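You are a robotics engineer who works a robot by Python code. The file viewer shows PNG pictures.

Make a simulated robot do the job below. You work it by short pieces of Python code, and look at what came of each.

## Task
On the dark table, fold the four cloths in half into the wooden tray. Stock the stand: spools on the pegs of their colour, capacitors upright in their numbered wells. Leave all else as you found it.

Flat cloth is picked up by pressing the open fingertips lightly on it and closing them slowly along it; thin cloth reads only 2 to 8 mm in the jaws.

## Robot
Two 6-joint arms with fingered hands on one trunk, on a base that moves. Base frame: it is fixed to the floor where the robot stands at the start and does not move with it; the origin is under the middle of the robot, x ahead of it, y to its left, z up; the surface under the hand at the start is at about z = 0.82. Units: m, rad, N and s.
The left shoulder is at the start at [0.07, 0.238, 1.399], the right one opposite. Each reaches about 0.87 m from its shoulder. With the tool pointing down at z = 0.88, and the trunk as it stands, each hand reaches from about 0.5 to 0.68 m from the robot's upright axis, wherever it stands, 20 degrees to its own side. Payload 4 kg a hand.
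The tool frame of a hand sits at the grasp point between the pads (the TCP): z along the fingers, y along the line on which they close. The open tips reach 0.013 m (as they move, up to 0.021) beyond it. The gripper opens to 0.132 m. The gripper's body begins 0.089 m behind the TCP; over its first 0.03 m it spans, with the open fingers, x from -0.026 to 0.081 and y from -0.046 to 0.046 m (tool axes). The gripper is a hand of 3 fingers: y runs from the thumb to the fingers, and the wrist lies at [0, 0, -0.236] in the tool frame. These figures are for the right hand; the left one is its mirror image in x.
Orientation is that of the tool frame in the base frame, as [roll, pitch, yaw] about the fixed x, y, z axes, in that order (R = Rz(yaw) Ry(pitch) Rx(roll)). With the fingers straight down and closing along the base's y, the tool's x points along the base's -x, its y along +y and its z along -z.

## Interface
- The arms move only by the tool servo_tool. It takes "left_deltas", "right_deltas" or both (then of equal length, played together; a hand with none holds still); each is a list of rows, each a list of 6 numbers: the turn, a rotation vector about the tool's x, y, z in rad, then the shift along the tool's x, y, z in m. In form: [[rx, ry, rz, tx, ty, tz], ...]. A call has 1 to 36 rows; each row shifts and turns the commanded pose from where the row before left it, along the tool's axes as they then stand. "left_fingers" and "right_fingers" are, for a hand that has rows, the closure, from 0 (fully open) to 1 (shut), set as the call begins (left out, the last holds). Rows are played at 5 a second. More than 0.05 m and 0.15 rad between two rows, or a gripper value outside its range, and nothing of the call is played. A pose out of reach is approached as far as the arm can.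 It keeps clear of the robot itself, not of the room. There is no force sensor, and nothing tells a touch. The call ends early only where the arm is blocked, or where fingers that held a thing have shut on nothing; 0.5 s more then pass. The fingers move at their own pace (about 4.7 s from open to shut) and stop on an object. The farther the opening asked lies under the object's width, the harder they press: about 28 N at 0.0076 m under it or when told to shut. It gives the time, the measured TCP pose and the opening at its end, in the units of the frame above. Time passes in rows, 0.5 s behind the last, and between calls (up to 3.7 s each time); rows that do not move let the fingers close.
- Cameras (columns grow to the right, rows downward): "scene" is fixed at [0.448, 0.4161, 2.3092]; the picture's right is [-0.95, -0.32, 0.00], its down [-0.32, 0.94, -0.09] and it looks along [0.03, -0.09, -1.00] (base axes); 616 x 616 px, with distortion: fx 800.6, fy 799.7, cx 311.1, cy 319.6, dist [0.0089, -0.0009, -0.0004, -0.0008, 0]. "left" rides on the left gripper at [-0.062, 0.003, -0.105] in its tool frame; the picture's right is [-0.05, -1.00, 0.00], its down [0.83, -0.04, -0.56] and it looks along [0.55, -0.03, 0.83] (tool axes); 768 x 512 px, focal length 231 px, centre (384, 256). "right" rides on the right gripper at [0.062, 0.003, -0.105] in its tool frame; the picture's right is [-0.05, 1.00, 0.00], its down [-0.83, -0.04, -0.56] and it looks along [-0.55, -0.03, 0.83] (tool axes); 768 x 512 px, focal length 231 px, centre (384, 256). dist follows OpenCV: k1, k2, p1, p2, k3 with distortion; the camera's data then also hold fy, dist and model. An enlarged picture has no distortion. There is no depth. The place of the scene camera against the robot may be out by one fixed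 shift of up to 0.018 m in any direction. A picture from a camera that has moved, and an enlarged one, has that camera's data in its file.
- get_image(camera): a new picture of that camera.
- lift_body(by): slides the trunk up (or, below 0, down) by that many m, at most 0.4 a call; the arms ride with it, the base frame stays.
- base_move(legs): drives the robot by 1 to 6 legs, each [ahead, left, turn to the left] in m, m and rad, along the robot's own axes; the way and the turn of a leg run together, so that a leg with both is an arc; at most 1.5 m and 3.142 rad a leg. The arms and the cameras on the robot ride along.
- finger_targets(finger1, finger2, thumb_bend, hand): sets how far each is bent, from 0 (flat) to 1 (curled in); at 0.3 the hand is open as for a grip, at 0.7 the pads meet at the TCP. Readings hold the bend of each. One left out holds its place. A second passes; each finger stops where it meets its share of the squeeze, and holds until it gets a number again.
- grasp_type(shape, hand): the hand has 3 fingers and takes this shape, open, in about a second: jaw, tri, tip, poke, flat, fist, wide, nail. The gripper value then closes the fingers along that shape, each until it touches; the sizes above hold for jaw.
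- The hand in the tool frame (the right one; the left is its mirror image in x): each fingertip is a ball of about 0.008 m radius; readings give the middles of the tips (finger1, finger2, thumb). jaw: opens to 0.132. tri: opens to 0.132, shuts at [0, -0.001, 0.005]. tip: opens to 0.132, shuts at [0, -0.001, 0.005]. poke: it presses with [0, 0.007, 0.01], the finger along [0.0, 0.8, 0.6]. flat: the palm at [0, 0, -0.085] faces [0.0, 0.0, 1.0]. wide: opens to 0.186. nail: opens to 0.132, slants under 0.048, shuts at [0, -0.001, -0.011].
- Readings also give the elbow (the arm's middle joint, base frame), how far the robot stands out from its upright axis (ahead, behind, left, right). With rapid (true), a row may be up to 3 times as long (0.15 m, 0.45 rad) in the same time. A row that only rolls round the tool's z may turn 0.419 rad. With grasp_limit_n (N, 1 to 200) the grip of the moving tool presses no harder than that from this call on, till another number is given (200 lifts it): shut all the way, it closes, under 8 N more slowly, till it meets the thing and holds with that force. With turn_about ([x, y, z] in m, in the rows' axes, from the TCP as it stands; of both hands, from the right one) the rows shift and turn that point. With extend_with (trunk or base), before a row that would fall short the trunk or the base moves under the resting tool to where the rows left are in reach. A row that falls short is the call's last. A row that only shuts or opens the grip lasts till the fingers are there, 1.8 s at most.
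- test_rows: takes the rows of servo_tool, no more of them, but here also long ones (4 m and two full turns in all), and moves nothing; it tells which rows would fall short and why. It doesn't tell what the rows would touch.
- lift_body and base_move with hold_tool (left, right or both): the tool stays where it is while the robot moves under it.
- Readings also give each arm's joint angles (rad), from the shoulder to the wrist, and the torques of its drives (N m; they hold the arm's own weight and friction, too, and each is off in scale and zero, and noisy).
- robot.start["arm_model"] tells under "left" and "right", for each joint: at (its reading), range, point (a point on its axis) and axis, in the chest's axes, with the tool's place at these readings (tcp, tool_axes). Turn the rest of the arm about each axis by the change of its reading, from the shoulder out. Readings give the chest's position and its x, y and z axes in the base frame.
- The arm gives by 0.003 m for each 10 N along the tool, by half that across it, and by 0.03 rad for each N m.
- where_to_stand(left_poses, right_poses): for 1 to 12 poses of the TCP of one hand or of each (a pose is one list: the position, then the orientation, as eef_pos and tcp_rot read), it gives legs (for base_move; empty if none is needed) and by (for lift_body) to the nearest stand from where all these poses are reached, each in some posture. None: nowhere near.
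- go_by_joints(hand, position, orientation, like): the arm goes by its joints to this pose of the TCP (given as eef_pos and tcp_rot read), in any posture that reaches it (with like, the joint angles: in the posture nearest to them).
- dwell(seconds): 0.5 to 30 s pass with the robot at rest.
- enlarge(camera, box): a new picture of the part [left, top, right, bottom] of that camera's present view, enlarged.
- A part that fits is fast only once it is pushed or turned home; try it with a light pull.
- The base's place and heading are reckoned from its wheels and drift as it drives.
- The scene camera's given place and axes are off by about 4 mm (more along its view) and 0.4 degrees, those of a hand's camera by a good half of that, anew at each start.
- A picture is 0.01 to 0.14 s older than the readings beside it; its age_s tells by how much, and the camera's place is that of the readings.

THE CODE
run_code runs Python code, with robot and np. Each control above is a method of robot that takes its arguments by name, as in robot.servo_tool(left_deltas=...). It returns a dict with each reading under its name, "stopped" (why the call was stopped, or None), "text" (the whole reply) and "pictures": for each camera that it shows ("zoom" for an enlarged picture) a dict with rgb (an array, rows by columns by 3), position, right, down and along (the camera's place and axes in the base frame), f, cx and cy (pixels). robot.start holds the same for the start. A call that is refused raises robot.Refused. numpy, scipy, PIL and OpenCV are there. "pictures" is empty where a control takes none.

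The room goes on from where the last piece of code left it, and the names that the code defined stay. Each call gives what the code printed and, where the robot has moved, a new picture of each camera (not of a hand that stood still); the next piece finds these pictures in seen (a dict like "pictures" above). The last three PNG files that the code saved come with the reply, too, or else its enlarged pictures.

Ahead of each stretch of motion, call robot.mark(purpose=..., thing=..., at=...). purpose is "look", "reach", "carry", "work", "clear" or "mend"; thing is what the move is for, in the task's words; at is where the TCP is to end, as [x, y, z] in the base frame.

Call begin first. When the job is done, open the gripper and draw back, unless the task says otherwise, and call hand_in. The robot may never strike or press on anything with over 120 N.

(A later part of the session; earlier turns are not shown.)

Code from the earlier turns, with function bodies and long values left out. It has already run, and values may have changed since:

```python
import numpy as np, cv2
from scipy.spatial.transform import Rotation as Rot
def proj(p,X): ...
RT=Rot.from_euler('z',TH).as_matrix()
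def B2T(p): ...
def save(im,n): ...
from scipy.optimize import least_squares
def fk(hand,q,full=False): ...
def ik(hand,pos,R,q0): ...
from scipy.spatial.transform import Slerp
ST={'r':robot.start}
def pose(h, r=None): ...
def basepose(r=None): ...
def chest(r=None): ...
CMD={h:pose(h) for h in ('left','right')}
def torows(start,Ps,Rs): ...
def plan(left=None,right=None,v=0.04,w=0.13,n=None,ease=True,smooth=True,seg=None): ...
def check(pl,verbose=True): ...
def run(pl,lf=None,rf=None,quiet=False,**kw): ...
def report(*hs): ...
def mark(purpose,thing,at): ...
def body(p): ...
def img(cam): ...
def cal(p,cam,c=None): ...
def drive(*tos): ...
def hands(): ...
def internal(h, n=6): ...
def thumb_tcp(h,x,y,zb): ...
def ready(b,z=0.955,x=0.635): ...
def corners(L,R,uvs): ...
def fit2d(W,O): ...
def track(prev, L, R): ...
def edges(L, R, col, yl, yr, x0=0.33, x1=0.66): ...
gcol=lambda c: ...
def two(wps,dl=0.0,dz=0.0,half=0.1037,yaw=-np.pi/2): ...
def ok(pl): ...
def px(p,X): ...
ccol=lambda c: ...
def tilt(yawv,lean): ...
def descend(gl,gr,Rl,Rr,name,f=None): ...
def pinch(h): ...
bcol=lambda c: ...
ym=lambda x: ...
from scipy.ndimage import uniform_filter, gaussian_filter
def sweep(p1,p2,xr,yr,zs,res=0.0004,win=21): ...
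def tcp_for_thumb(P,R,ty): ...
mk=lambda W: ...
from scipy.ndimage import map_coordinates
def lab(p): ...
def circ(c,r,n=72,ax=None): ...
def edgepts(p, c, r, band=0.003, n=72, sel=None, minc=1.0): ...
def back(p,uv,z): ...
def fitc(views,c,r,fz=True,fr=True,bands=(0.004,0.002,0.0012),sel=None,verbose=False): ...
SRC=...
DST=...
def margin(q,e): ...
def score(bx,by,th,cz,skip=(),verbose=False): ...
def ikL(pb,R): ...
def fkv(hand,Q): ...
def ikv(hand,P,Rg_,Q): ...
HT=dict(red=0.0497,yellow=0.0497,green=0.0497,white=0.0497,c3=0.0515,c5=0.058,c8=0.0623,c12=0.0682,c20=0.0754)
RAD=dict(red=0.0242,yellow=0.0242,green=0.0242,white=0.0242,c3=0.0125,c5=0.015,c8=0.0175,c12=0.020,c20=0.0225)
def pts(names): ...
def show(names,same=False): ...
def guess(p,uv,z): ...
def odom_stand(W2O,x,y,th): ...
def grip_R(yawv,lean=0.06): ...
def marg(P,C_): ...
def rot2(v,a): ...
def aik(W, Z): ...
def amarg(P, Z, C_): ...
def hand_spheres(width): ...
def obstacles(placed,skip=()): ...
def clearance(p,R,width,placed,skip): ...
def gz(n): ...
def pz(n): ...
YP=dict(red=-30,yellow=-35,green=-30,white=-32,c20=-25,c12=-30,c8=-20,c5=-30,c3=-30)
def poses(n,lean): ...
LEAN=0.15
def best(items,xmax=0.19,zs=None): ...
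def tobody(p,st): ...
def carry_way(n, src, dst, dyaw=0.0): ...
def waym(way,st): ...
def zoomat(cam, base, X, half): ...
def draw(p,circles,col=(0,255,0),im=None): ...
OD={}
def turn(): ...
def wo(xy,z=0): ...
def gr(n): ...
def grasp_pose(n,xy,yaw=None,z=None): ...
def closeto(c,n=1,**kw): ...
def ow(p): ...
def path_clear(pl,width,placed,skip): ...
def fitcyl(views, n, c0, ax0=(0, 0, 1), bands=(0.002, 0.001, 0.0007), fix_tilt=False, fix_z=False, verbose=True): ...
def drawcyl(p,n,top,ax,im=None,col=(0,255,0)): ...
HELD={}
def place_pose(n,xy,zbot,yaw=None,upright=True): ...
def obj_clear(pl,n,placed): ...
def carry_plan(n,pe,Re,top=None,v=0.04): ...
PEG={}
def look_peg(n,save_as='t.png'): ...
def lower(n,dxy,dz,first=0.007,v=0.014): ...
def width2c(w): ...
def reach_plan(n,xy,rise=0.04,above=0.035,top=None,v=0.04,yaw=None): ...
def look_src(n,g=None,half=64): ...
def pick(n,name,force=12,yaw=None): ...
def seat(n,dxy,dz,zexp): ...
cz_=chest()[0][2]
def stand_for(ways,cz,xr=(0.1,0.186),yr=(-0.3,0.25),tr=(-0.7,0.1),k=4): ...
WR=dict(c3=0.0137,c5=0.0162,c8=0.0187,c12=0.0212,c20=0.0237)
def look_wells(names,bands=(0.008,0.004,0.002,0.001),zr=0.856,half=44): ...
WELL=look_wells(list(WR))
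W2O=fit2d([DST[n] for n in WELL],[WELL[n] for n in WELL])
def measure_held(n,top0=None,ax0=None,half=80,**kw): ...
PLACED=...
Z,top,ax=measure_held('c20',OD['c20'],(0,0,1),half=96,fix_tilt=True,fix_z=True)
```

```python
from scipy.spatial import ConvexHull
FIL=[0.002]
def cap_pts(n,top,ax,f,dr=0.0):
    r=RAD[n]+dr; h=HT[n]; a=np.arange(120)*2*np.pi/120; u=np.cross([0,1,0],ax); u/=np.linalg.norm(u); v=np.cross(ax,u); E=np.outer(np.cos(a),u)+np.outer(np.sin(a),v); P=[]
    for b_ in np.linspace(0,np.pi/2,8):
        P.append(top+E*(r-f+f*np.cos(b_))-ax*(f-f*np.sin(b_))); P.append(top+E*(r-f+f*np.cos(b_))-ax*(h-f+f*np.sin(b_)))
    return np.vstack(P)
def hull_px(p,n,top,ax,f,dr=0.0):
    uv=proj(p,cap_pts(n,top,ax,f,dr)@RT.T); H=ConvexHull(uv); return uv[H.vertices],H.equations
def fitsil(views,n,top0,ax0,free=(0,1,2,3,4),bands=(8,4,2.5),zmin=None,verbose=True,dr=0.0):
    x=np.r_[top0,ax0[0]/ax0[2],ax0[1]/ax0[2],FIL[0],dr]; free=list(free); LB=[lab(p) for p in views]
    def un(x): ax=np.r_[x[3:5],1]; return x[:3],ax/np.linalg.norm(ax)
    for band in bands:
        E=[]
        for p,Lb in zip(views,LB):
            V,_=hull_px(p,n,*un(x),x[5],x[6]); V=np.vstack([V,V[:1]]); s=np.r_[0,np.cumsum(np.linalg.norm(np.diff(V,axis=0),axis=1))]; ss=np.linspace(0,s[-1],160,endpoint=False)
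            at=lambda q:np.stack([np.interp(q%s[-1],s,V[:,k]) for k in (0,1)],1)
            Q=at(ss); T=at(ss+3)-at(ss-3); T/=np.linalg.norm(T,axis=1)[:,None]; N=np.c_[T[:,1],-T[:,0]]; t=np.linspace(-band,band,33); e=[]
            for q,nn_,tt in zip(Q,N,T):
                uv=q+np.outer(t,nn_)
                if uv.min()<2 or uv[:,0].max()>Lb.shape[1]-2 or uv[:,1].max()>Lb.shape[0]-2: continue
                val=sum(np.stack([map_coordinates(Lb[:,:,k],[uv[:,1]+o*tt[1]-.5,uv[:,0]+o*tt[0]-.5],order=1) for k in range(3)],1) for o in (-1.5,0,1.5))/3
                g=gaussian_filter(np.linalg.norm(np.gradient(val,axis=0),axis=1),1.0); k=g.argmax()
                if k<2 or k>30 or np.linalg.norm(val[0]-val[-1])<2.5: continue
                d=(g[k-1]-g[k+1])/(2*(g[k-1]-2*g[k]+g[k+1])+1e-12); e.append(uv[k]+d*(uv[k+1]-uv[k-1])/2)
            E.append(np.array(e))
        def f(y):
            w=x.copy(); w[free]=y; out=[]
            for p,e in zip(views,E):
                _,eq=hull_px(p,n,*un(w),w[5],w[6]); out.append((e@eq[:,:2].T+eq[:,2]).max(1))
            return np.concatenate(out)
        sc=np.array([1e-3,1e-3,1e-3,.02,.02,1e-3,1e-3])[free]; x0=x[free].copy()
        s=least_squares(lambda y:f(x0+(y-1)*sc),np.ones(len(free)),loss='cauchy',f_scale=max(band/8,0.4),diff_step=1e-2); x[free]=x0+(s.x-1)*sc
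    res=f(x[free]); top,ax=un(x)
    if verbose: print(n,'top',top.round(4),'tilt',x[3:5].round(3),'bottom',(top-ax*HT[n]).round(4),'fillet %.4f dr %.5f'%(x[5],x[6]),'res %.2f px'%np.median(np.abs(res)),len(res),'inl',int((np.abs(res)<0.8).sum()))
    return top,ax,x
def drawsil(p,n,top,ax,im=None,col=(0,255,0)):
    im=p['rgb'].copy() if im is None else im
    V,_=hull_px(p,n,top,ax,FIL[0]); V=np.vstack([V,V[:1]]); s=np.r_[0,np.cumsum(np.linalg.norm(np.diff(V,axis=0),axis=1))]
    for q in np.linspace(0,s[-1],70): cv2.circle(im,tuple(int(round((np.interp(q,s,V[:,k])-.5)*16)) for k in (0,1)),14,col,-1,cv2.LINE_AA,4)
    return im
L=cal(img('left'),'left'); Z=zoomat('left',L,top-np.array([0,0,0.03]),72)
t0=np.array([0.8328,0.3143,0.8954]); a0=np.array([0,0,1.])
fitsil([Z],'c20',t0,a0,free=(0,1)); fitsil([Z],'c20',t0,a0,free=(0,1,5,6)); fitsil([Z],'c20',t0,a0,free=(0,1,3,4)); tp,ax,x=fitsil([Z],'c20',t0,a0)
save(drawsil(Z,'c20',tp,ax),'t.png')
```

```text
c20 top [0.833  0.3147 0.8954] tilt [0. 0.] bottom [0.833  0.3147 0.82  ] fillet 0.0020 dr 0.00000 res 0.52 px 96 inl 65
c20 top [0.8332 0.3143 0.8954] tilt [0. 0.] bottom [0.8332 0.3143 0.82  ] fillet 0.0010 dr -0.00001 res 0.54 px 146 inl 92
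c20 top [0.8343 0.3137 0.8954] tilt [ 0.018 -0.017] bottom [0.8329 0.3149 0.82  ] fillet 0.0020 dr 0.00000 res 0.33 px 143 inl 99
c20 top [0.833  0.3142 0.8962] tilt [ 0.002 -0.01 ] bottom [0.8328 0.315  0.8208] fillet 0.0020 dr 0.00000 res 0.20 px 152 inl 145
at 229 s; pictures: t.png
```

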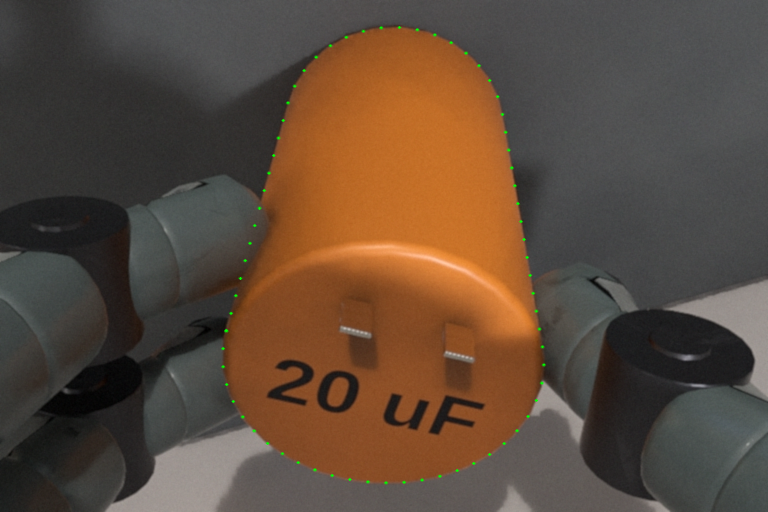

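```python
ZOFF={}
def held_cap(n,top0=None,ax0=None,half=72,**kw):
    p,Rt=pose('left')
    if top0 is None: top0=p+Rt@HELD[n][0]; ax0=Rt@HELD[n][1]
    L=cal(img('left'),'left'); Z=zoomat('left',L,top0-np.array(ax0)*HT[n]*0.38,half)
    top,ax,_=fitsil([Z],n,top0,np.array(ax0,float),**kw); HELD[n]=(Rt.T@(top-p),Rt.T@ax); print('   in tool',HELD[n][0].round(4),HELD[n][1].round(3))
    return Z,top,ax
Z,top,ax=held_cap('c20',tp,ax); ZOFF['c20']=top[2]-HT['c20']-0.82
def look_well(n):
    Zh,top,ax=held_cap(n); bot=top-ax*HT[n]
    L,R=hands(); g=WELL[n]; Z=zoomat('left',L,g+[0,0,0.004],48); o=B2T(L['position']); a0=np.arctan2(o[1]-g[1],o[0]-g[0])
    sel=lambda a:np.cos(a-a0)>0.15
    x,res,k=fitc([Z],g,WR[n],bands=(0.0015,0.001,0.0007),sel=sel)
    print('well',x.round(4),'expected',g.round(4),'res %.2f'%(res*1000),k); print('bottom - well (mm)',((bot-x[:3])*1000).round(1))
    Zr=zoomat('right',R,g+[0,0,0.025],40)
    a=drawsil(Z,n,top,ax,im=draw(Z,[x],col=(0,255,255))); b_=drawsil(Zr,n,top,ax,im=draw(Zr,[x],col=(0,255,255)))
    save(np.vstack([np.hstack([a,b_]),np.hstack([drawsil(Zh,n,top,ax),Z['rgb']])]),'t.png'); return x[:3],bot,ax
n='c20'; pe,Re=place_pose(n,WELL[n],0.867); p0,R0=CMD['left']; sl=Slerp([0,1],Rot.from_matrix([R0,Re]))
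way=[(p0+[0,0,0.025],R0),(wo((0.79,0.315),p0[2]+0.06),sl(0.1).as_matrix()),(wo((0.74,0.17),p0[2]+0.07),sl(0.35).as_matrix()),(wo((0.733,-0.14),pe[2]+0.018),sl(0.9).as_matrix()),(pe,Re)]
pl=plan(left=way,v=0.04); c1=obj_clear(pl,n,PLACED); c2=path_clear(pl,0.037,PLACED,[n]); print(c1,c2)
if ok(pl) and min(c[0] for c in c1+c2)>4:
    mark('carry','20 uF capacitor',pe+[0,0,-0.031]); r=run(pl); wl,bot,ax=look_well(n)
```

```text
c20 top [0.8329 0.3142 0.8963] tilt [ 0.002 -0.01 ] bottom [0.8328 0.315  0.8209] fillet 0.0020 dr 0.00000 res 0.19 px 153 inl 146
   in tool [ 0.0037  0.0012 -0.0086] [ 0.153  0.013 -0.988]
[(126, 'c8'), (119, 'c8'), (94, 'c8'), (80, 'c8'), (70, 'back'), (38, 'back'), (18, 'back'), (17, 'back'), (19, 'back'), (20, 'back'), (20, 'back'), (20, 'back'), (19, 'back'), (18, 'back'), (17, 'back'), (13, 'front'), (6, 'front')] [(33, 'wall'), (37, 'wall'), (54, 'wall'), (68, 'wall'), (84, 'wall'), (76, 'back'), (62, 'red'), (52, 'red'), (46, 'red'), (44, 'red'), (55, 'yellow'), (43, 'yellow'), (49, 'yellow'), (46, 'green'), (41, 'green'), (43, 'green'), (46, 'green')]
left hand would fall short: row 15, 16, 17 (row 15: the arm would meet the robot's body; short by 0.029 m and 0.0 rad; no clear posture reaches the last pose from here; it does with the base -0.071 m ahead and -0.071 to the left; it does with the tool turned by [-0.244, 0.052, -0.035] rad about the base axes; with extend_with the robot looks for a place from which the rows are in reach)
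left fingertips at the last pose, as now bent (base frame): [[0.741, -0.05, 0.927], [0.764, -0.056, 0.931], [0.764, 0.0, 0.929]]
at 229 s; pictures: scene, 820_zoom.png
```

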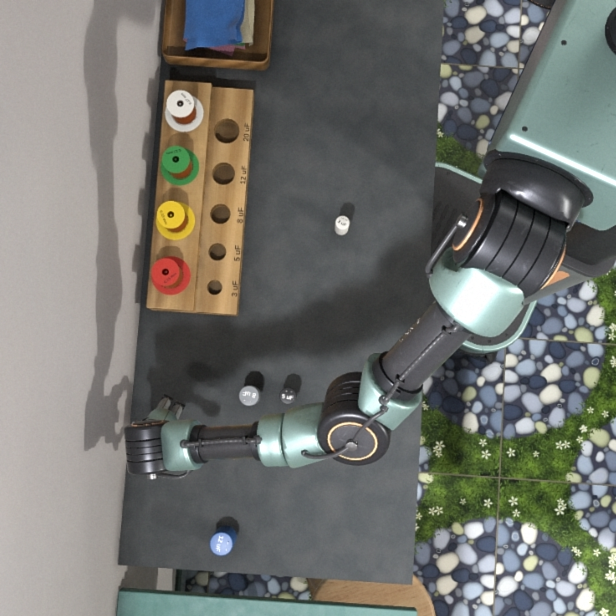

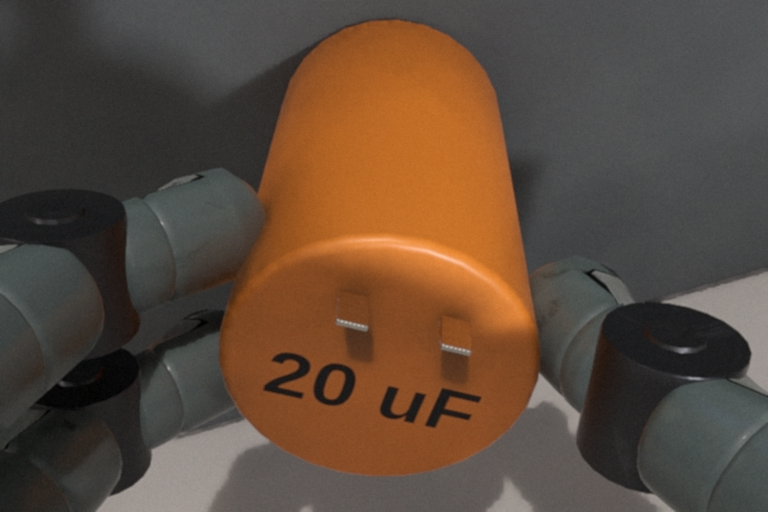

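```python
c,C=chest()
def try_q(j0,j1,j3):
    q=np.array([j0,j1,0,j3,0,0,0.]); _,_,P=fk('left',q,True); W=c+C@P[5]
    R=grip_R(basepose()[2]-0.1,0.45); p=W+0.236*R[:,2]
    qm=np.array([j0,0.2,0,j3,0,0,0.]); Wm=c+C@fk('left',qm,True)[2][5]
    rows=torows(CMD['left'],[Wm+0.236*R[:,2],p],[R,R]); t=robot.test_rows(left_deltas=rows)['text']
    return 'short' not in t,t
LIM={}
for j3 in (1.1,1.6):
    for j0 in (-0.1,0.05,0.2,0.35,0.5,0.65):
        lo,hi=-0.41,0.1; why=''
        if not try_q(j0,hi,j3)[0]: print(j3,j0,'fails at 0.1',try_q(j0,hi,j3)[1][:120]); continue
        for _ in range(5):
            m=(lo+hi)/2; o,t=try_q(j0,m,j3)
            if o: hi=m
            else: lo=m; why=t[30:100]
        LIM[j3,j0]=hi; print(j3,j0,round(hi,3),why)
q=np.array(ST['r']['left_joint angles'])
for p,R in zip(pl['left'][1],pl['left'][2]): q,e=ik('left',C.T@(p-c),C.T@R,q); print(q.round(2),end=' ')
```

```text
1.1 -0.1 -0.171 w 2 (row 2: the arm would meet the robot's body; short by 0.009 m and 
1.1 0.05 -0.171 w 2 (row 2: the arm would meet the robot's body; short by 0.009 m and 
1.1 0.2 -0.171 w 2 (row 2: the arm would meet the robot's body; short by 0.01 m and 0
1.1 0.35 -0.171 w 2 (row 2: the arm would meet the robot's body; short by 0.009 m and 
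1.1 0.5 -0.219 w 2 (row 2: the arm would meet the robot's body; short by 0.008 m and 
1.1 0.65 -0.267 w 2 (row 2: the arm would meet the robot's body; short by 0.01 m and 0
1.6 -0.1 -0.171 w 2 (row 2: the arm would meet the robot's body; short by 0.007 m and 
1.6 0.05 -0.171 w 2 (row 2: the arm would meet the robot's body; short by 0.007 m and 
1.6 0.2 -0.171 w 2 (row 2: the arm would meet the robot's body; short by 0.008 m and 
1.6 0.35 -0.171 w 2 (row 2: the arm would meet the robot's body; short by 0.005 m and 
1.6 0.5 -0.219 w 2 (row 2: the arm would meet the robot's body; short by 0.006 m and 
1.6 0.65 -0.267 w 2 (row 2: the arm would meet the robot's body; short by 0.006 m and 
[ 0.12  0.91  0.    0.97  1.02 -1.19 -2.14] [ 0.04  0.98  0.    1.11  1.08 -1.22 -2.04] [-0.1   1.05  0.    1.34  1.12 -1.21 -1.85] [-0.17  1.06  0.    1.49  1.1  -1.21 -1.71] [-0.21  1.04  0.    1.62  1.04 -1.24 -1.59] [-0.2   0.97  0.    1.73  0.94 -1.31 -1.5 ] [-0.15  0.85  0.    1.79  0.83 -1.42 -1.47] [-0.08  0.7   0.    1.83  0.69 -1.53 -1.47] [-0.02  0.55  0.    1.84  0.55 -1.63 -1.49] [ 0.03  0.39  0.    1.84  0.41 -1.7  -1.53] [ 0.08  0.24  0.    1.82  0.26 -1.74 -1.57] [ 0.13  0.09  0.    1.79  0.11 -1.76 -1.61] [ 0.17 -0.03  0.    1.73 -0.01 -1.75 -1.63] [ 0.21 -0.14  0.    1.67 -0.12 -1.72 -1.64] [ 0.25 -0.23  0.    1.58 -0.21 -1.68 -1.63] [ 0.29 -0.29  0.    1.48 -0.26 -1.62 -1.61] [ 0.31 -0.31  0.    1.42 -0.28 -1.59 -1.59]
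at 229 s; pictures: scene
```

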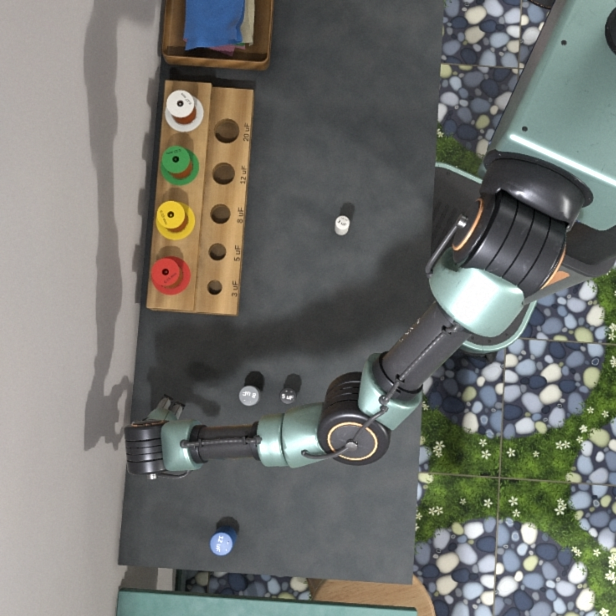

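```python
def amarg(P,Z,C_):
    W=P-0.236*Z
    d=W[None,:,:2]-C_[:,None,:2]; c,s=np.cos(C_[:,2:3]),np.sin(C_[:,2:3])
    B=np.stack([c*d[...,0]+s*d[...,1]-0.004,-s*d[...,0]+c*d[...,1]-0.003,W[None,:,2]-C_[:,3:4]],-1)
    Zb=np.stack([c*Z[None,:,0]+s*Z[None,:,1],-s*Z[None,:,0]+c*Z[None,:,1],Z[None,:,2]+0*c],-1)
    dd,j0,s1,q3,wa=aik(B,Zb); lim=np.interp(j0,[0.35,0.5,0.65,0.9],[-0.171,-0.219,-0.267,-0.3])
    return np.minimum.reduce([0.630-dd,(s1-np.sin(lim))*0.45,(0.96-s1)*0.3,(1.99-wa)*0.2])
b=basepose(); print('true stand',ow([b[0],b[1],0]),b[2]-turn())
w20=carry_way('c20',SRC['c20'],DST['c20'])[4:]
for st in [(0.188,-0.17,-0.37),(0.17,-0.17,-0.37),(0.16,-0.16,-0.37),(0.15,-0.15,-0.37),(0.17,-0.12,-0.5),(0.17,-0.19,-0.37)]: print(st,waym(w20,(*st,cz_)))
ways=carry_way('c12',SRC['c12'],DST['c12'])[4:]+sum([carry_way(n,SRC[n],DST[n]) for n in ('c8','c5','c3')],[])
WD=stand_for(ways,cz_,yr=(-0.4,0.1),tr=(-0.6,0.2)); print(waym(ways,WD))
WD2=stand_for(ways+w20,cz_,yr=(-0.4,0.1),tr=(-0.6,0.2)); print(waym(ways+w20,WD2))
for st in [(0.17,-0.02,-0.2),(0.18,0.0,-0.2),(0.18,0.02,-0.25),(0.17,0.05,-0.3),(0.17,0.08,-0.37),(0.18,-0.05,-0.1)]: print(st,waym(carry_way('c12',SRC['c12'],DST['c12'])[:3],(*st,cz_)))
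```

```text
true stand [ 0.1886 -0.0913  0.    ] -0.3698053458517324
(0.188, -0.17, -0.37) [38  4 10]
(0.17, -0.17, -0.37) [42 16 21]
(0.16, -0.16, -0.37) [44 13 17]
(0.15, -0.15, -0.37) [47 10 14]
(0.17, -0.12, -0.5) [40 39 42]
(0.17, -0.19, -0.37) [42 38 41]
[ 0.12  -0.2   -0.125  1.424] 0.042
[ 0.11  -0.18  -0.15   1.424] 0.041
[ 0.115 -0.18  -0.15   1.424] 0.041
[ 0.125 -0.21  -0.1    1.424] 0.040
[61 47 49 44 60 79 78 64 73 55 67 51 43 88 69 71 53 71 70 47 53 71 60 42]
[ 0.105 -0.22  -0.175  1.424] 0.027
[ 0.1   -0.22  -0.175  1.424] 0.026
[ 0.1   -0.21  -0.175  1.424] 0.025
[ 0.105 -0.23  -0.175  1.424] 0.024
[ 65  68  51  29  44  62  89  69  71  53  55  39  27  80  77  65  48 103
  85  57  65  80  52  34  70  27  33]
(0.17, -0.02, -0.2) [20 34 24]
(0.18, 0.0, -0.2) [38 36 20]
(0.18, 0.02, -0.25) [38 22  3]
(0.17, 0.05, -0.3) [31 14 -5]
(0.17, 0.08, -0.37) [ 15  -4 -27]
(0.18, -0.05, -0.1) [ 0 15 52]
at 229 s; pictures: none, as the robot has not moved
```

```python
W1=(0.172,-0.19,-0.37); S1=odom_stand(W2O,*W1)
pe,Re=place_pose(n,wo((0.738,0.0)),0.889); p0,R0=CMD['left']; sl=Slerp([0,1],Rot.from_matrix([R0,Re]))
way=[(p0+[0,0,0.025],R0),(wo((0.79,0.315),p0[2]+0.058),sl(0.12).as_matrix()),(wo((0.742,0.18),p0[2]+0.07),sl(0.5).as_matrix()),(pe,Re)]
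pl=plan(left=way,v=0.04); c1=obj_clear(pl,n,PLACED); c2=path_clear(pl,0.037,PLACED,[n]); print(c1,c2)
if ok(pl) and min(c[0] for c in c1+c2)>10:
    mark('carry','20 uF capacitor',np.r_[WELL[n][:2],0.903]); r=run(pl)
    if not r.get('stopped'):
        r=drive(S1); CMD['left']=internal('left'); CMD['right']=internal('right'); report('left')
        WELL=look_wells(list(WR))
```

```text
[(126, 'c8'), (118, 'c8'), (94, 'c8'), (79, 'c8'), (68, 'back'), (36, 'back'), (17, 'back'), (17, 'back'), (18, 'back'), (18, 'back'), (17, 'back'), (17, 'back')] [(33, 'wall'), (37, 'wall'), (54, 'wall'), (69, 'wall'), (85, 'wall'), (76, 'back'), (60, 'red'), (51, 'red'), (44, 'red'), (43, 'red'), (52, 'yellow'), (47, 'yellow')]
left pos [ 0.7364 -0.0375  0.9553] err mm [-0.2 -0.2 -0. ] rot err [-0.002  0.     0.001] w 0.0369 tips [[-0.0118, 0.0261, 0.0045], [0.0125, 0.0268, 0.005], [0.0003, -0.0291, 0.0043]] 
   q [0.098, 0.204, 0.0, 1.812, 0.232, -1.747, -1.578] tau [10.56, 3.34, -2.03, 6.87, 0.25, 0.3, 0.19]
t 232.6 base [ 0.1845 -0.0989 -0.4273] chest z 1.4239
legs [[ 0.02  -0.098 -0.   ]] -> [ 0.1615 -0.1966 -0.4343]
left pos [ 0.7133 -0.1359  0.9553] err mm [ 0.4 -0.1 -0.1] rot err [ 0.     0.002 -0.   ] w 0.0369 tips [[-0.0118, 0.0261, 0.0045], [0.0125, 0.0268, 0.005], [0.0003, -0.0291, 0.0043]] 
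   q [0.096, 0.206, 0.0, 1.813, 0.232, -1.747, -1.576] tau [10.3, 3.13, -1.69, 7.39, 0.24, 0.2, 0.23]
t 234.4 base [ 0.1615 -0.1966 -0.4343] chest z 1.4239
c3 [0.7433 0.0653 0.856 ] [0.7431 0.0632 0.856  0.0137] res 0.09 71 free r [0.7431 0.0631 0.856  0.0136]
c5 [ 0.7392 -0.0002  0.856 ] [ 0.7391 -0.0019  0.856   0.0162] res 0.08 72 free r [ 0.7391 -0.0019  0.856   0.0161]
c8 [ 0.7348 -0.0707  0.856 ] [ 0.7348 -0.072   0.856   0.0187] res 0.11 72 free r [ 0.7348 -0.0721  0.856   0.0186]
c12 [ 0.7302 -0.1463  0.856 ] [ 0.724  -0.1452  0.856   0.0212] res 0.31 23 free r [ 0.724  -0.1452  0.856   0.0212]
c20 [ 0.7253 -0.2268  0.856 ] [ 0.7287 -0.2216  0.856   0.0237] res 0.40 23 free r [ 0.7286 -0.2211  0.856   0.0236]
at 234 s; pictures: scene, right, left, t.png
```

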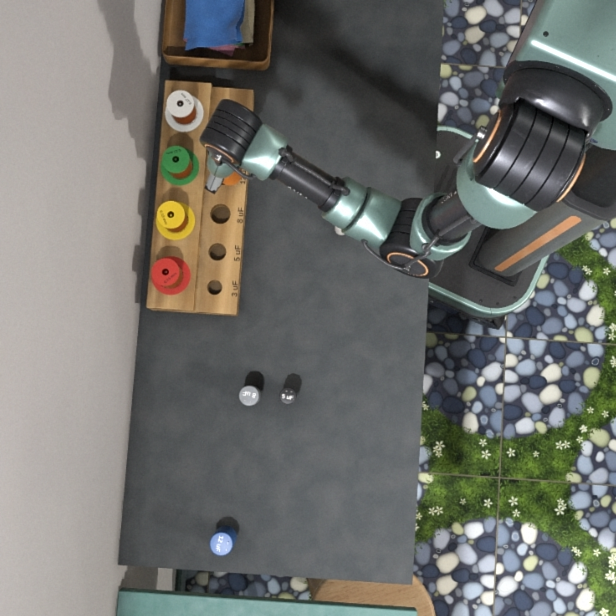

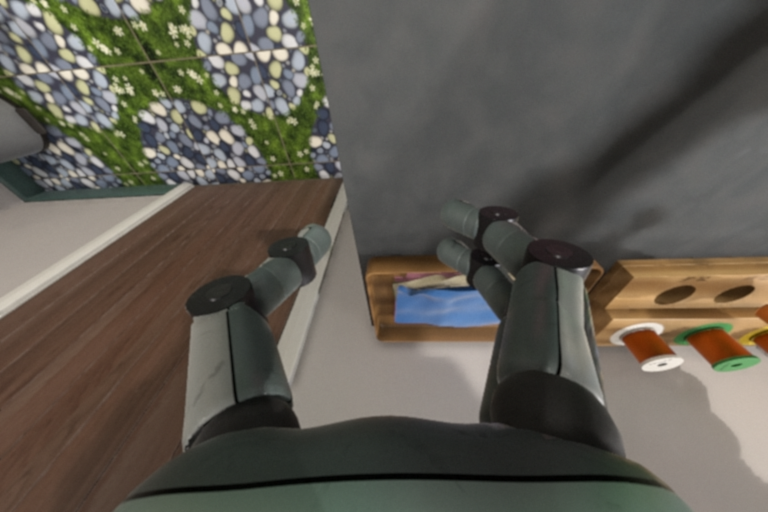

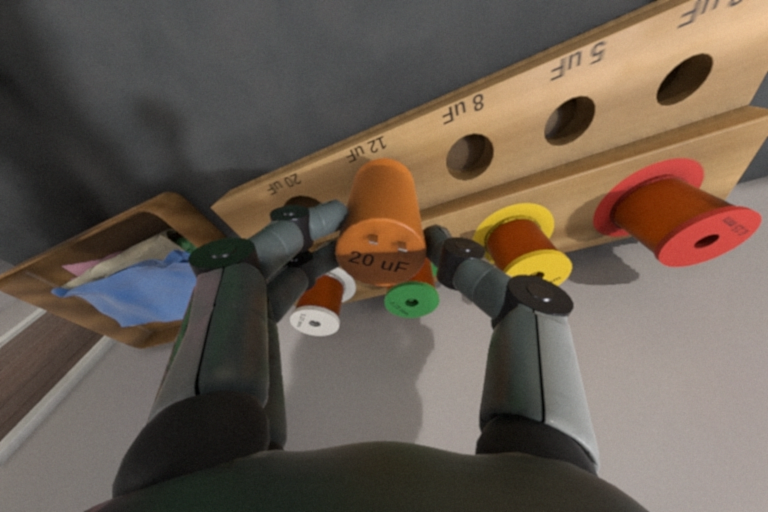

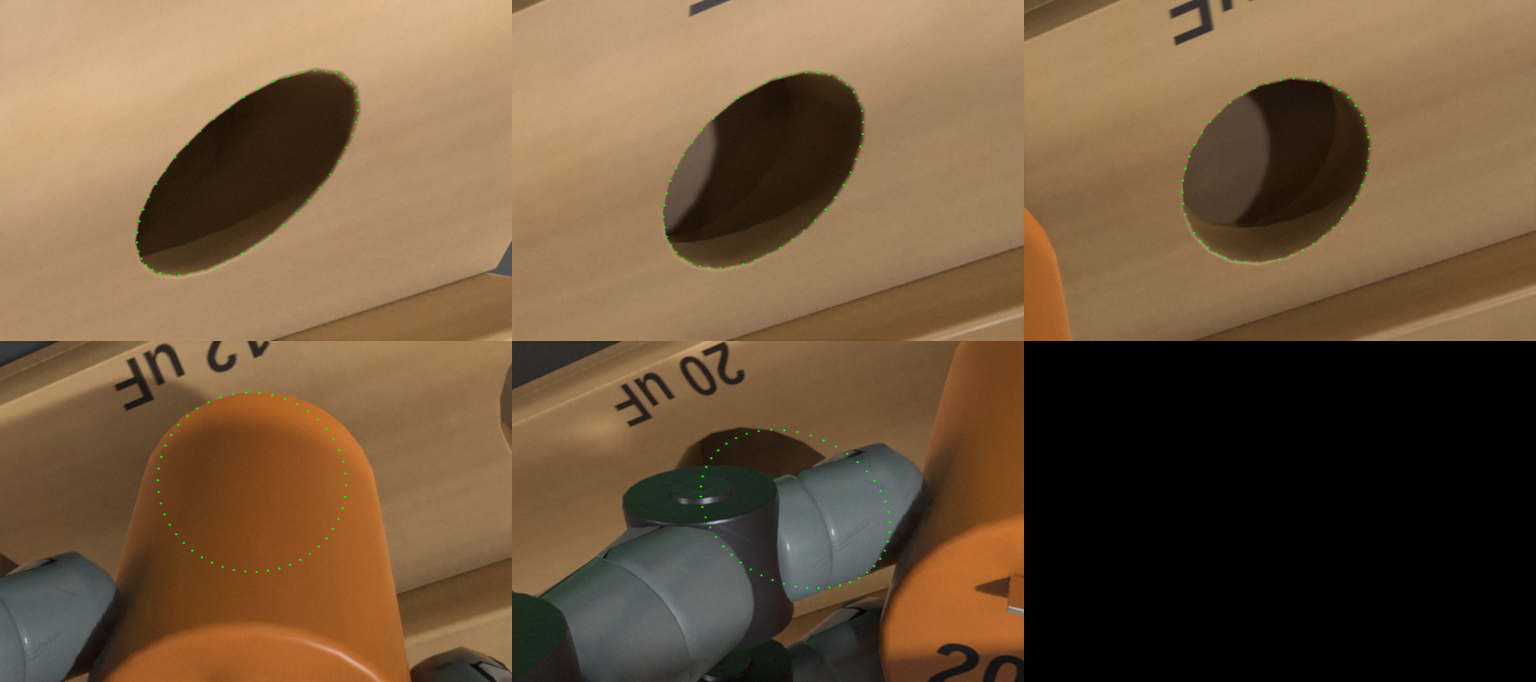

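```python
def shift_map(d):
    global W2O
    old=W2O; d=np.array([d[0],d[1],0.]); W2O=lambda p,old=old,d=d:old(p)+d
shift_map([0.0,-0.001]); WELL={k:wo(DST[k],0.856) for k in WR}
Z,top,ax=held_cap(n)
pe,Re=place_pose(n,WELL[n],0.867); p0,R0=CMD['left']
pl=plan(left=[(p0*0.3+pe*0.7+[0,0,0.008],Slerp([0,1],Rot.from_matrix([R0,Re]))(0.7).as_matrix()),(pe,Re)],v=0.03)
c1=obj_clear(pl,n,PLACED); c2=path_clear(pl,0.037,PLACED,[n]); print(c1,c2)
t=robot.test_rows(left_deltas=pl['left'][0]+[[0,0,0,*(Re.T@[0,0,-0.032])]])['text']; print(t[:300])
if 'short' not in t and min(c[0] for c in c1+c2)>4:
    mark('carry','20 uF capacitor',pe+[0,0,-0.031]); r=run(pl); wl,bot,ax=look_well(n)
```

```text
c20 top [ 0.7149 -0.1378  0.9644] tilt [-0.001  0.008] bottom [ 0.715  -0.1384  0.889 ] fillet 0.0020 dr 0.00000 res 0.27 px 147 inl 123
   in tool [ 0.0037  0.001  -0.0086] [ 0.15   0.009 -0.989]
[(28, 'front'), (25, 'back'), (19, 'back'), (13, 'front'), (6, 'front')] [(57, 'green'), (49, 'green'), (46, 'green'), (46, 'green'), (46, 'green')]
every row is in reach
left fingertips at the last pose, as now bent (base frame): [[0.741, -0.051, 0.895], [0.764, -0.057, 0.898], [0.765, -0.001, 0.897]]
left pos [ 0.7242 -0.2258  0.9332] err mm [ 0.5  0.1 -0.1] rot err [ 0.004  0.002 -0.001] w 0.0366 tips [[-0.0118, 0.0261, 0.0045], [0.0125, 0.0268, 0.005], [0.0003, -0.0291, 0.0043]] 
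   q [0.236, -0.068, 0.0, 1.583, -0.052, -1.67, -1.632] tau [12.39, -0.44, -1.83, 7.43, 0.21, 0.29, 0.23]
t 235.8 base [ 0.1616 -0.1963 -0.4343] chest z 1.4239
c20 top [ 0.726  -0.2279  0.9424] tilt [ 0.005 -0.005] bottom [ 0.7256 -0.2275  0.867 ] fillet 0.0020 dr 0.00000 res 0.28 px 147 inl 115
   in tool [ 0.0039  0.0011 -0.0087] [ 0.153  0.009 -0.988]
well [ 0.7255 -0.2281  0.856   0.0237] expected [ 0.7253 -0.2278  0.856 ] res 0.11 31
bottom - well (mm) [ 0.1  0.6 11. ]
at 236 s; pictures: scene, left, t.png
```

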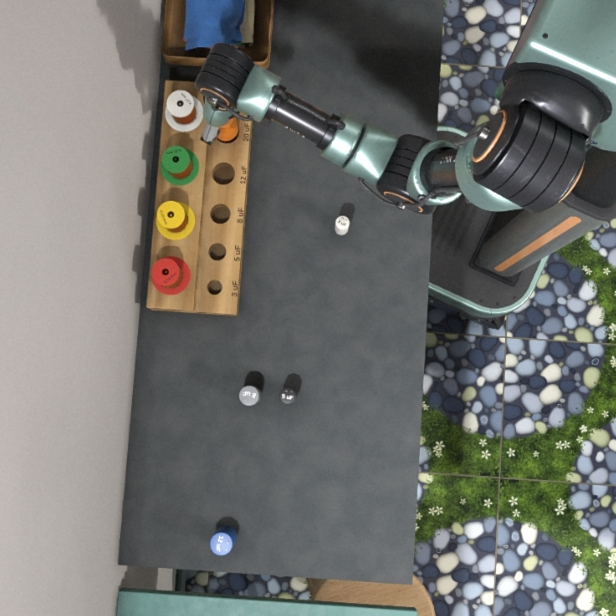

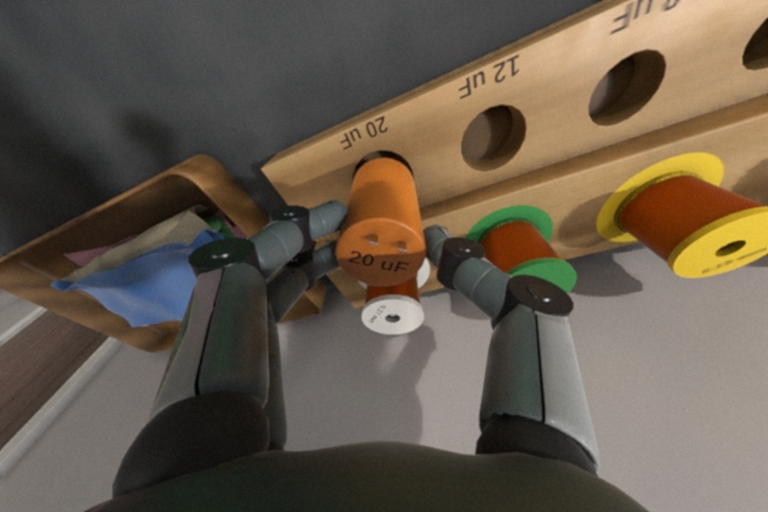

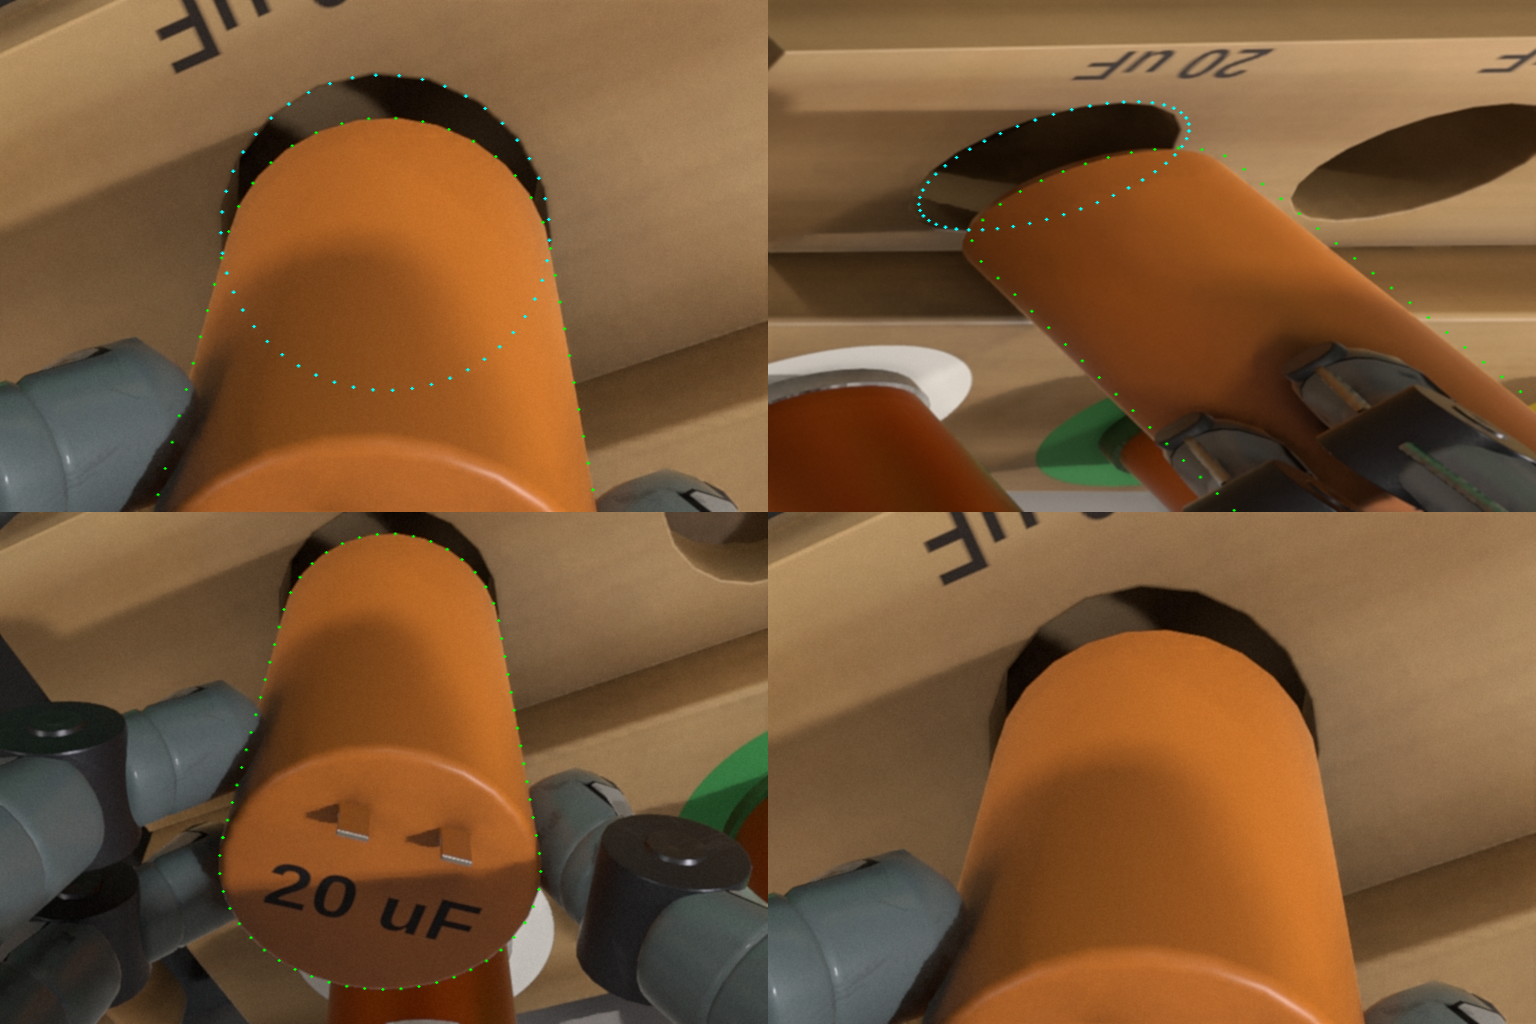

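```python
def sink(n,dxy,dz,turn_up=None):
    t0=HELD[n][0].copy(); p0,R0=CMD['left']; d=np.r_[dxy,0]; f=np.array([0.1,0.24,0.39,0.56,0.75,0.91,1.0])
    Ps=np.array([p0+d+[0,0,dz*u] for u in f]); Rs=np.array([R0]*len(Ps))
    if turn_up is not None:   # stand the part upright about its bottom, in the first two rows
        t,a=HELD[n]; bt=t-a*HT[n]; Rn=Rot.from_rotvec(np.cross(turn_up,[0,0,1])).as_matrix()@R0
        Ps=Ps+R0@bt-Rn@bt; Rs=np.array([Rn]*len(Ps))
    pl={'left':(torows(CMD['left'],Ps,Rs),Ps,Rs)}
    if not ok(pl): return False
    r=run(pl); Z,top,ax=held_cap(n,free=(0,1,2)); R=cal(img('right'),'right'); Zr=zoomat('right',R,WELL[n]+[0,0,0.02],40)
    save(np.hstack([drawsil(Z,n,top,ax),Zr['rgb']]),'seat.png')
    slip=np.linalg.norm(HELD[n][0]-t0); zb=top[2]-HT[n]-ZOFF[n]; print('slip %.1f mm'%(slip*1000),'bottom z %.4f'%zb)
    return (not r.get('stopped')) and slip<0.003 and zb<0.838
print(sink(n,[-0.0004,-0.0005],-0.0308))
```

```text
left pos [ 0.7235 -0.2255  0.9023] err mm [ 0.2  0.9 -0.2] rot err [ 0.002  0.002 -0.002] w 0.0366 tips [[-0.0118, 0.0261, 0.0045], [0.0125, 0.0268, 0.005], [0.0003, -0.0291, 0.0043]] 
   q [0.222, -0.065, 0.0, 1.503, -0.047, -1.574, -1.628] tau [12.33, -1.29, -2.05, 7.37, 0.12, 0.28, 0.18]
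t 237.5 base [ 0.1616 -0.1963 -0.4343] chest z 1.4239
c20 top [ 0.7251 -0.2275  0.9114] tilt [ 0.005 -0.003] bottom [ 0.7247 -0.2273  0.836 ] fillet 0.0020 dr 0.00000 res 0.20 px 113 inl 89
   in tool [ 0.0037  0.0011 -0.0087] [ 0.153  0.009 -0.988]
slip 0.2 mm bottom z 0.8352
True
at 238 s; pictures: scene, left, seat.png
```

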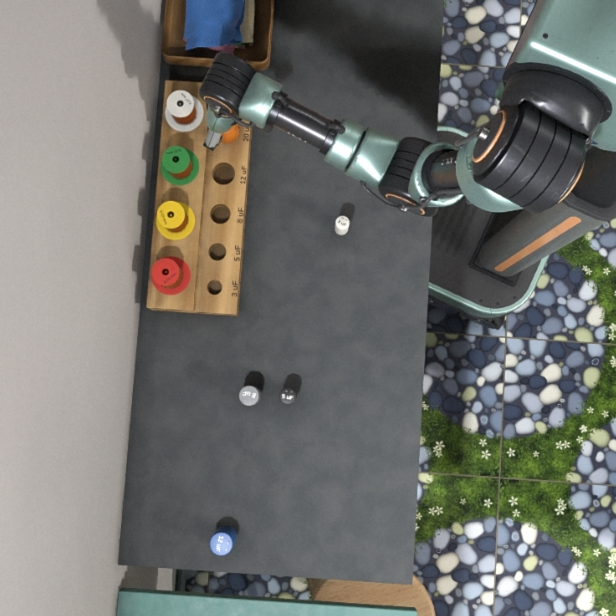

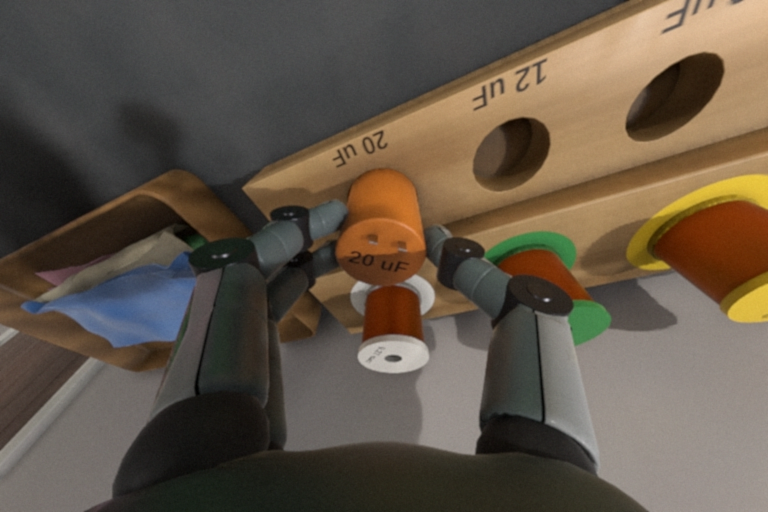

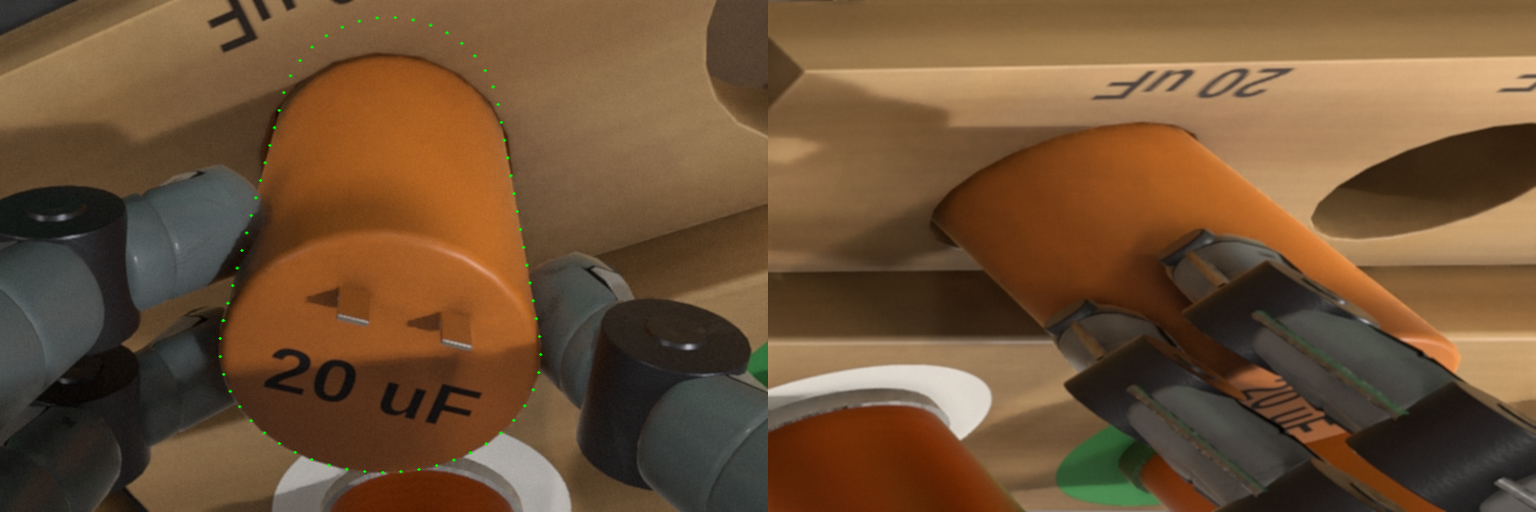

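```python
PLACED=['red','yellow','green','white','c20']
for st in [(0.17,0.02,-0.15),(0.16,0.02,-0.15),(0.15,0.04,-0.15),(0.17,0.0,-0.15)]: print(st,waym(carry_way('c12',SRC['c12'],DST['c12'])[:3],(*st,cz_)))
WC=(0.165,0.03,-0.15); SC=odom_stand(W2O,*WC); b=basepose()
pb=tobody([*SRC['c12'],0.94],WC)+[0.0,-0.02,0]; pe=body(pb); Re=grip_R(np.radians(YP['c12'])+0.1-WC[2]+b[2],LEAN); print(pb,ow(pe))
p0,R0=CMD['left']; sl=Slerp([0,1],Rot.from_matrix([R0,Re]))
way=[(p0+[0,0,0.024],R0),(p0+[0,0.014,0.045],sl(0.03).as_matrix()),(wo((0.735,-0.09),0.958),sl(0.25).as_matrix()),(wo((0.75,0.1),0.958),sl(0.65).as_matrix()),(pe,Re)]
pl=plan(left=way,v=0.045); cl=path_clear(pl,0.056,PLACED,[]); print(cl); check(pl)
if ok(pl) and min(c[0] for c in cl)>3:
    mark('clear','20 uF capacitor',p0+[0,0,0.04]); r=closeto(width2c(0.056))
    Z,top,ax=held_cap(n,free=(0,1,2))
    if r['left_gripper_width']>0.052:
        mark('reach','12 uF capacitor',grasp_pose('c12',wo(SRC['c12']))[0]); r=run(pl)
        if not r.get('stopped'):
            r=drive(SC); CMD['left']=internal('left'); CMD['right']=internal('right'); report('left'); print(look_src('c12',half=72))
```

```text
(0.17, 0.02, -0.15) [39 55 52]
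(0.16, 0.02, -0.15) [33 48 58]
(0.15, 0.04, -0.15) [37 52 71]
(0.17, 0.0, -0.15) [28 43 47]
[0.4388 0.5768 0.94  ] [0.7915 0.186  0.94  ]
[(6, 'c20'), (17, 'c20'), (27, 'c20'), (47, 'yellow'), (35, 'yellow'), (48, 'red'), (30, 'red'), (35, 'red'), (36, 'red'), (32, 'red'), (37, 'red')]
left 11 rows; max ik err 0.0000 at 0 q end [ 0.05  0.92  1.28  1.01 -1.31 -2.1 ] min [-0.09 -0.06  1.28 -0.04 -1.75 -2.1 ] max [ 0.23  0.95  1.77  1.01 -1.31 -1.62]
every row is in reach
left fingertips at the last pose, as now bent (base frame): [[0.716, 0.329, 0.933], [0.737, 0.318, 0.937], [0.75, 0.373, 0.936]]
left pos [ 0.7234 -0.2262  0.9024] err mm [ 0.1  0.2 -0.1] rot err [ 0.002  0.002 -0.002] w 0.0555 tips [[-0.0125, 0.0367, 0.0049], [0.0129, 0.0361, 0.0058], [0.0007, -0.0373, 0.0045]] 
   q [0.222, -0.065, 0.0, 1.503, -0.047, -1.574, -1.628] tau [12.01, -0.65, -2.06, 6.73, 0.13, 0.11, 0.17]
t 238.7 base [ 0.1616 -0.1963 -0.4343] chest z 1.424
c20 top [ 0.7249 -0.2277  0.9101] tilt [ 0.005 -0.003] bottom [ 0.7246 -0.2274  0.8347] fillet 0.0020 dr 0.00000 res 0.34 px 116 inl 92
   in tool [ 0.0032  0.0006 -0.0074] [ 0.153  0.009 -0.988]
left pos [0.8035 0.1426 0.9399] err mm [ 1.1  0.4 -0.1] rot err [0.002 0.005 0.   ] w 0.0555 tips [[-0.0125, 0.0367, 0.0049], [0.0118, 0.0356, 0.0046], [0.0007, -0.0373, 0.0045]] 
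   q [0.049, 0.922, 0.0, 1.288, 1.002, -1.319, -2.086] tau [8.98, 12.75, -1.76, 4.39, 0.14, 0.06, 0.24]
t 241.9 base [ 0.1616 -0.1963 -0.4343] chest z 1.4239
legs [[-0.063  0.21   0.227]] -> [ 0.1666  0.0262 -0.2013]
left pos [0.715  0.5026 0.94  ] err mm [ 0.6 -0.3 -0.3] rot err [-0.003  0.003 -0.003] w 0.0555 tips [[-0.0125, 0.0367, 0.0049], [0.0118, 0.0356, 0.0046], [0.0007, -0.0373, 0.0045]] 
   q [0.047, 0.922, 0.0, 1.29, 1.002, -1.321, -2.084] tau [9.32, 12.63, -1.69, 4.33, 0.1, 0.08, 0.24]
t 244.3 base [ 0.1666  0.0262 -0.2013] chest z 1.4239
c12 expected [0.7203 0.5161 0.8882] found [0.7188 0.516  0.8882 0.02  ] res 0.11 60
True
at 244 s; pictures: scene, right, left, t.png
```

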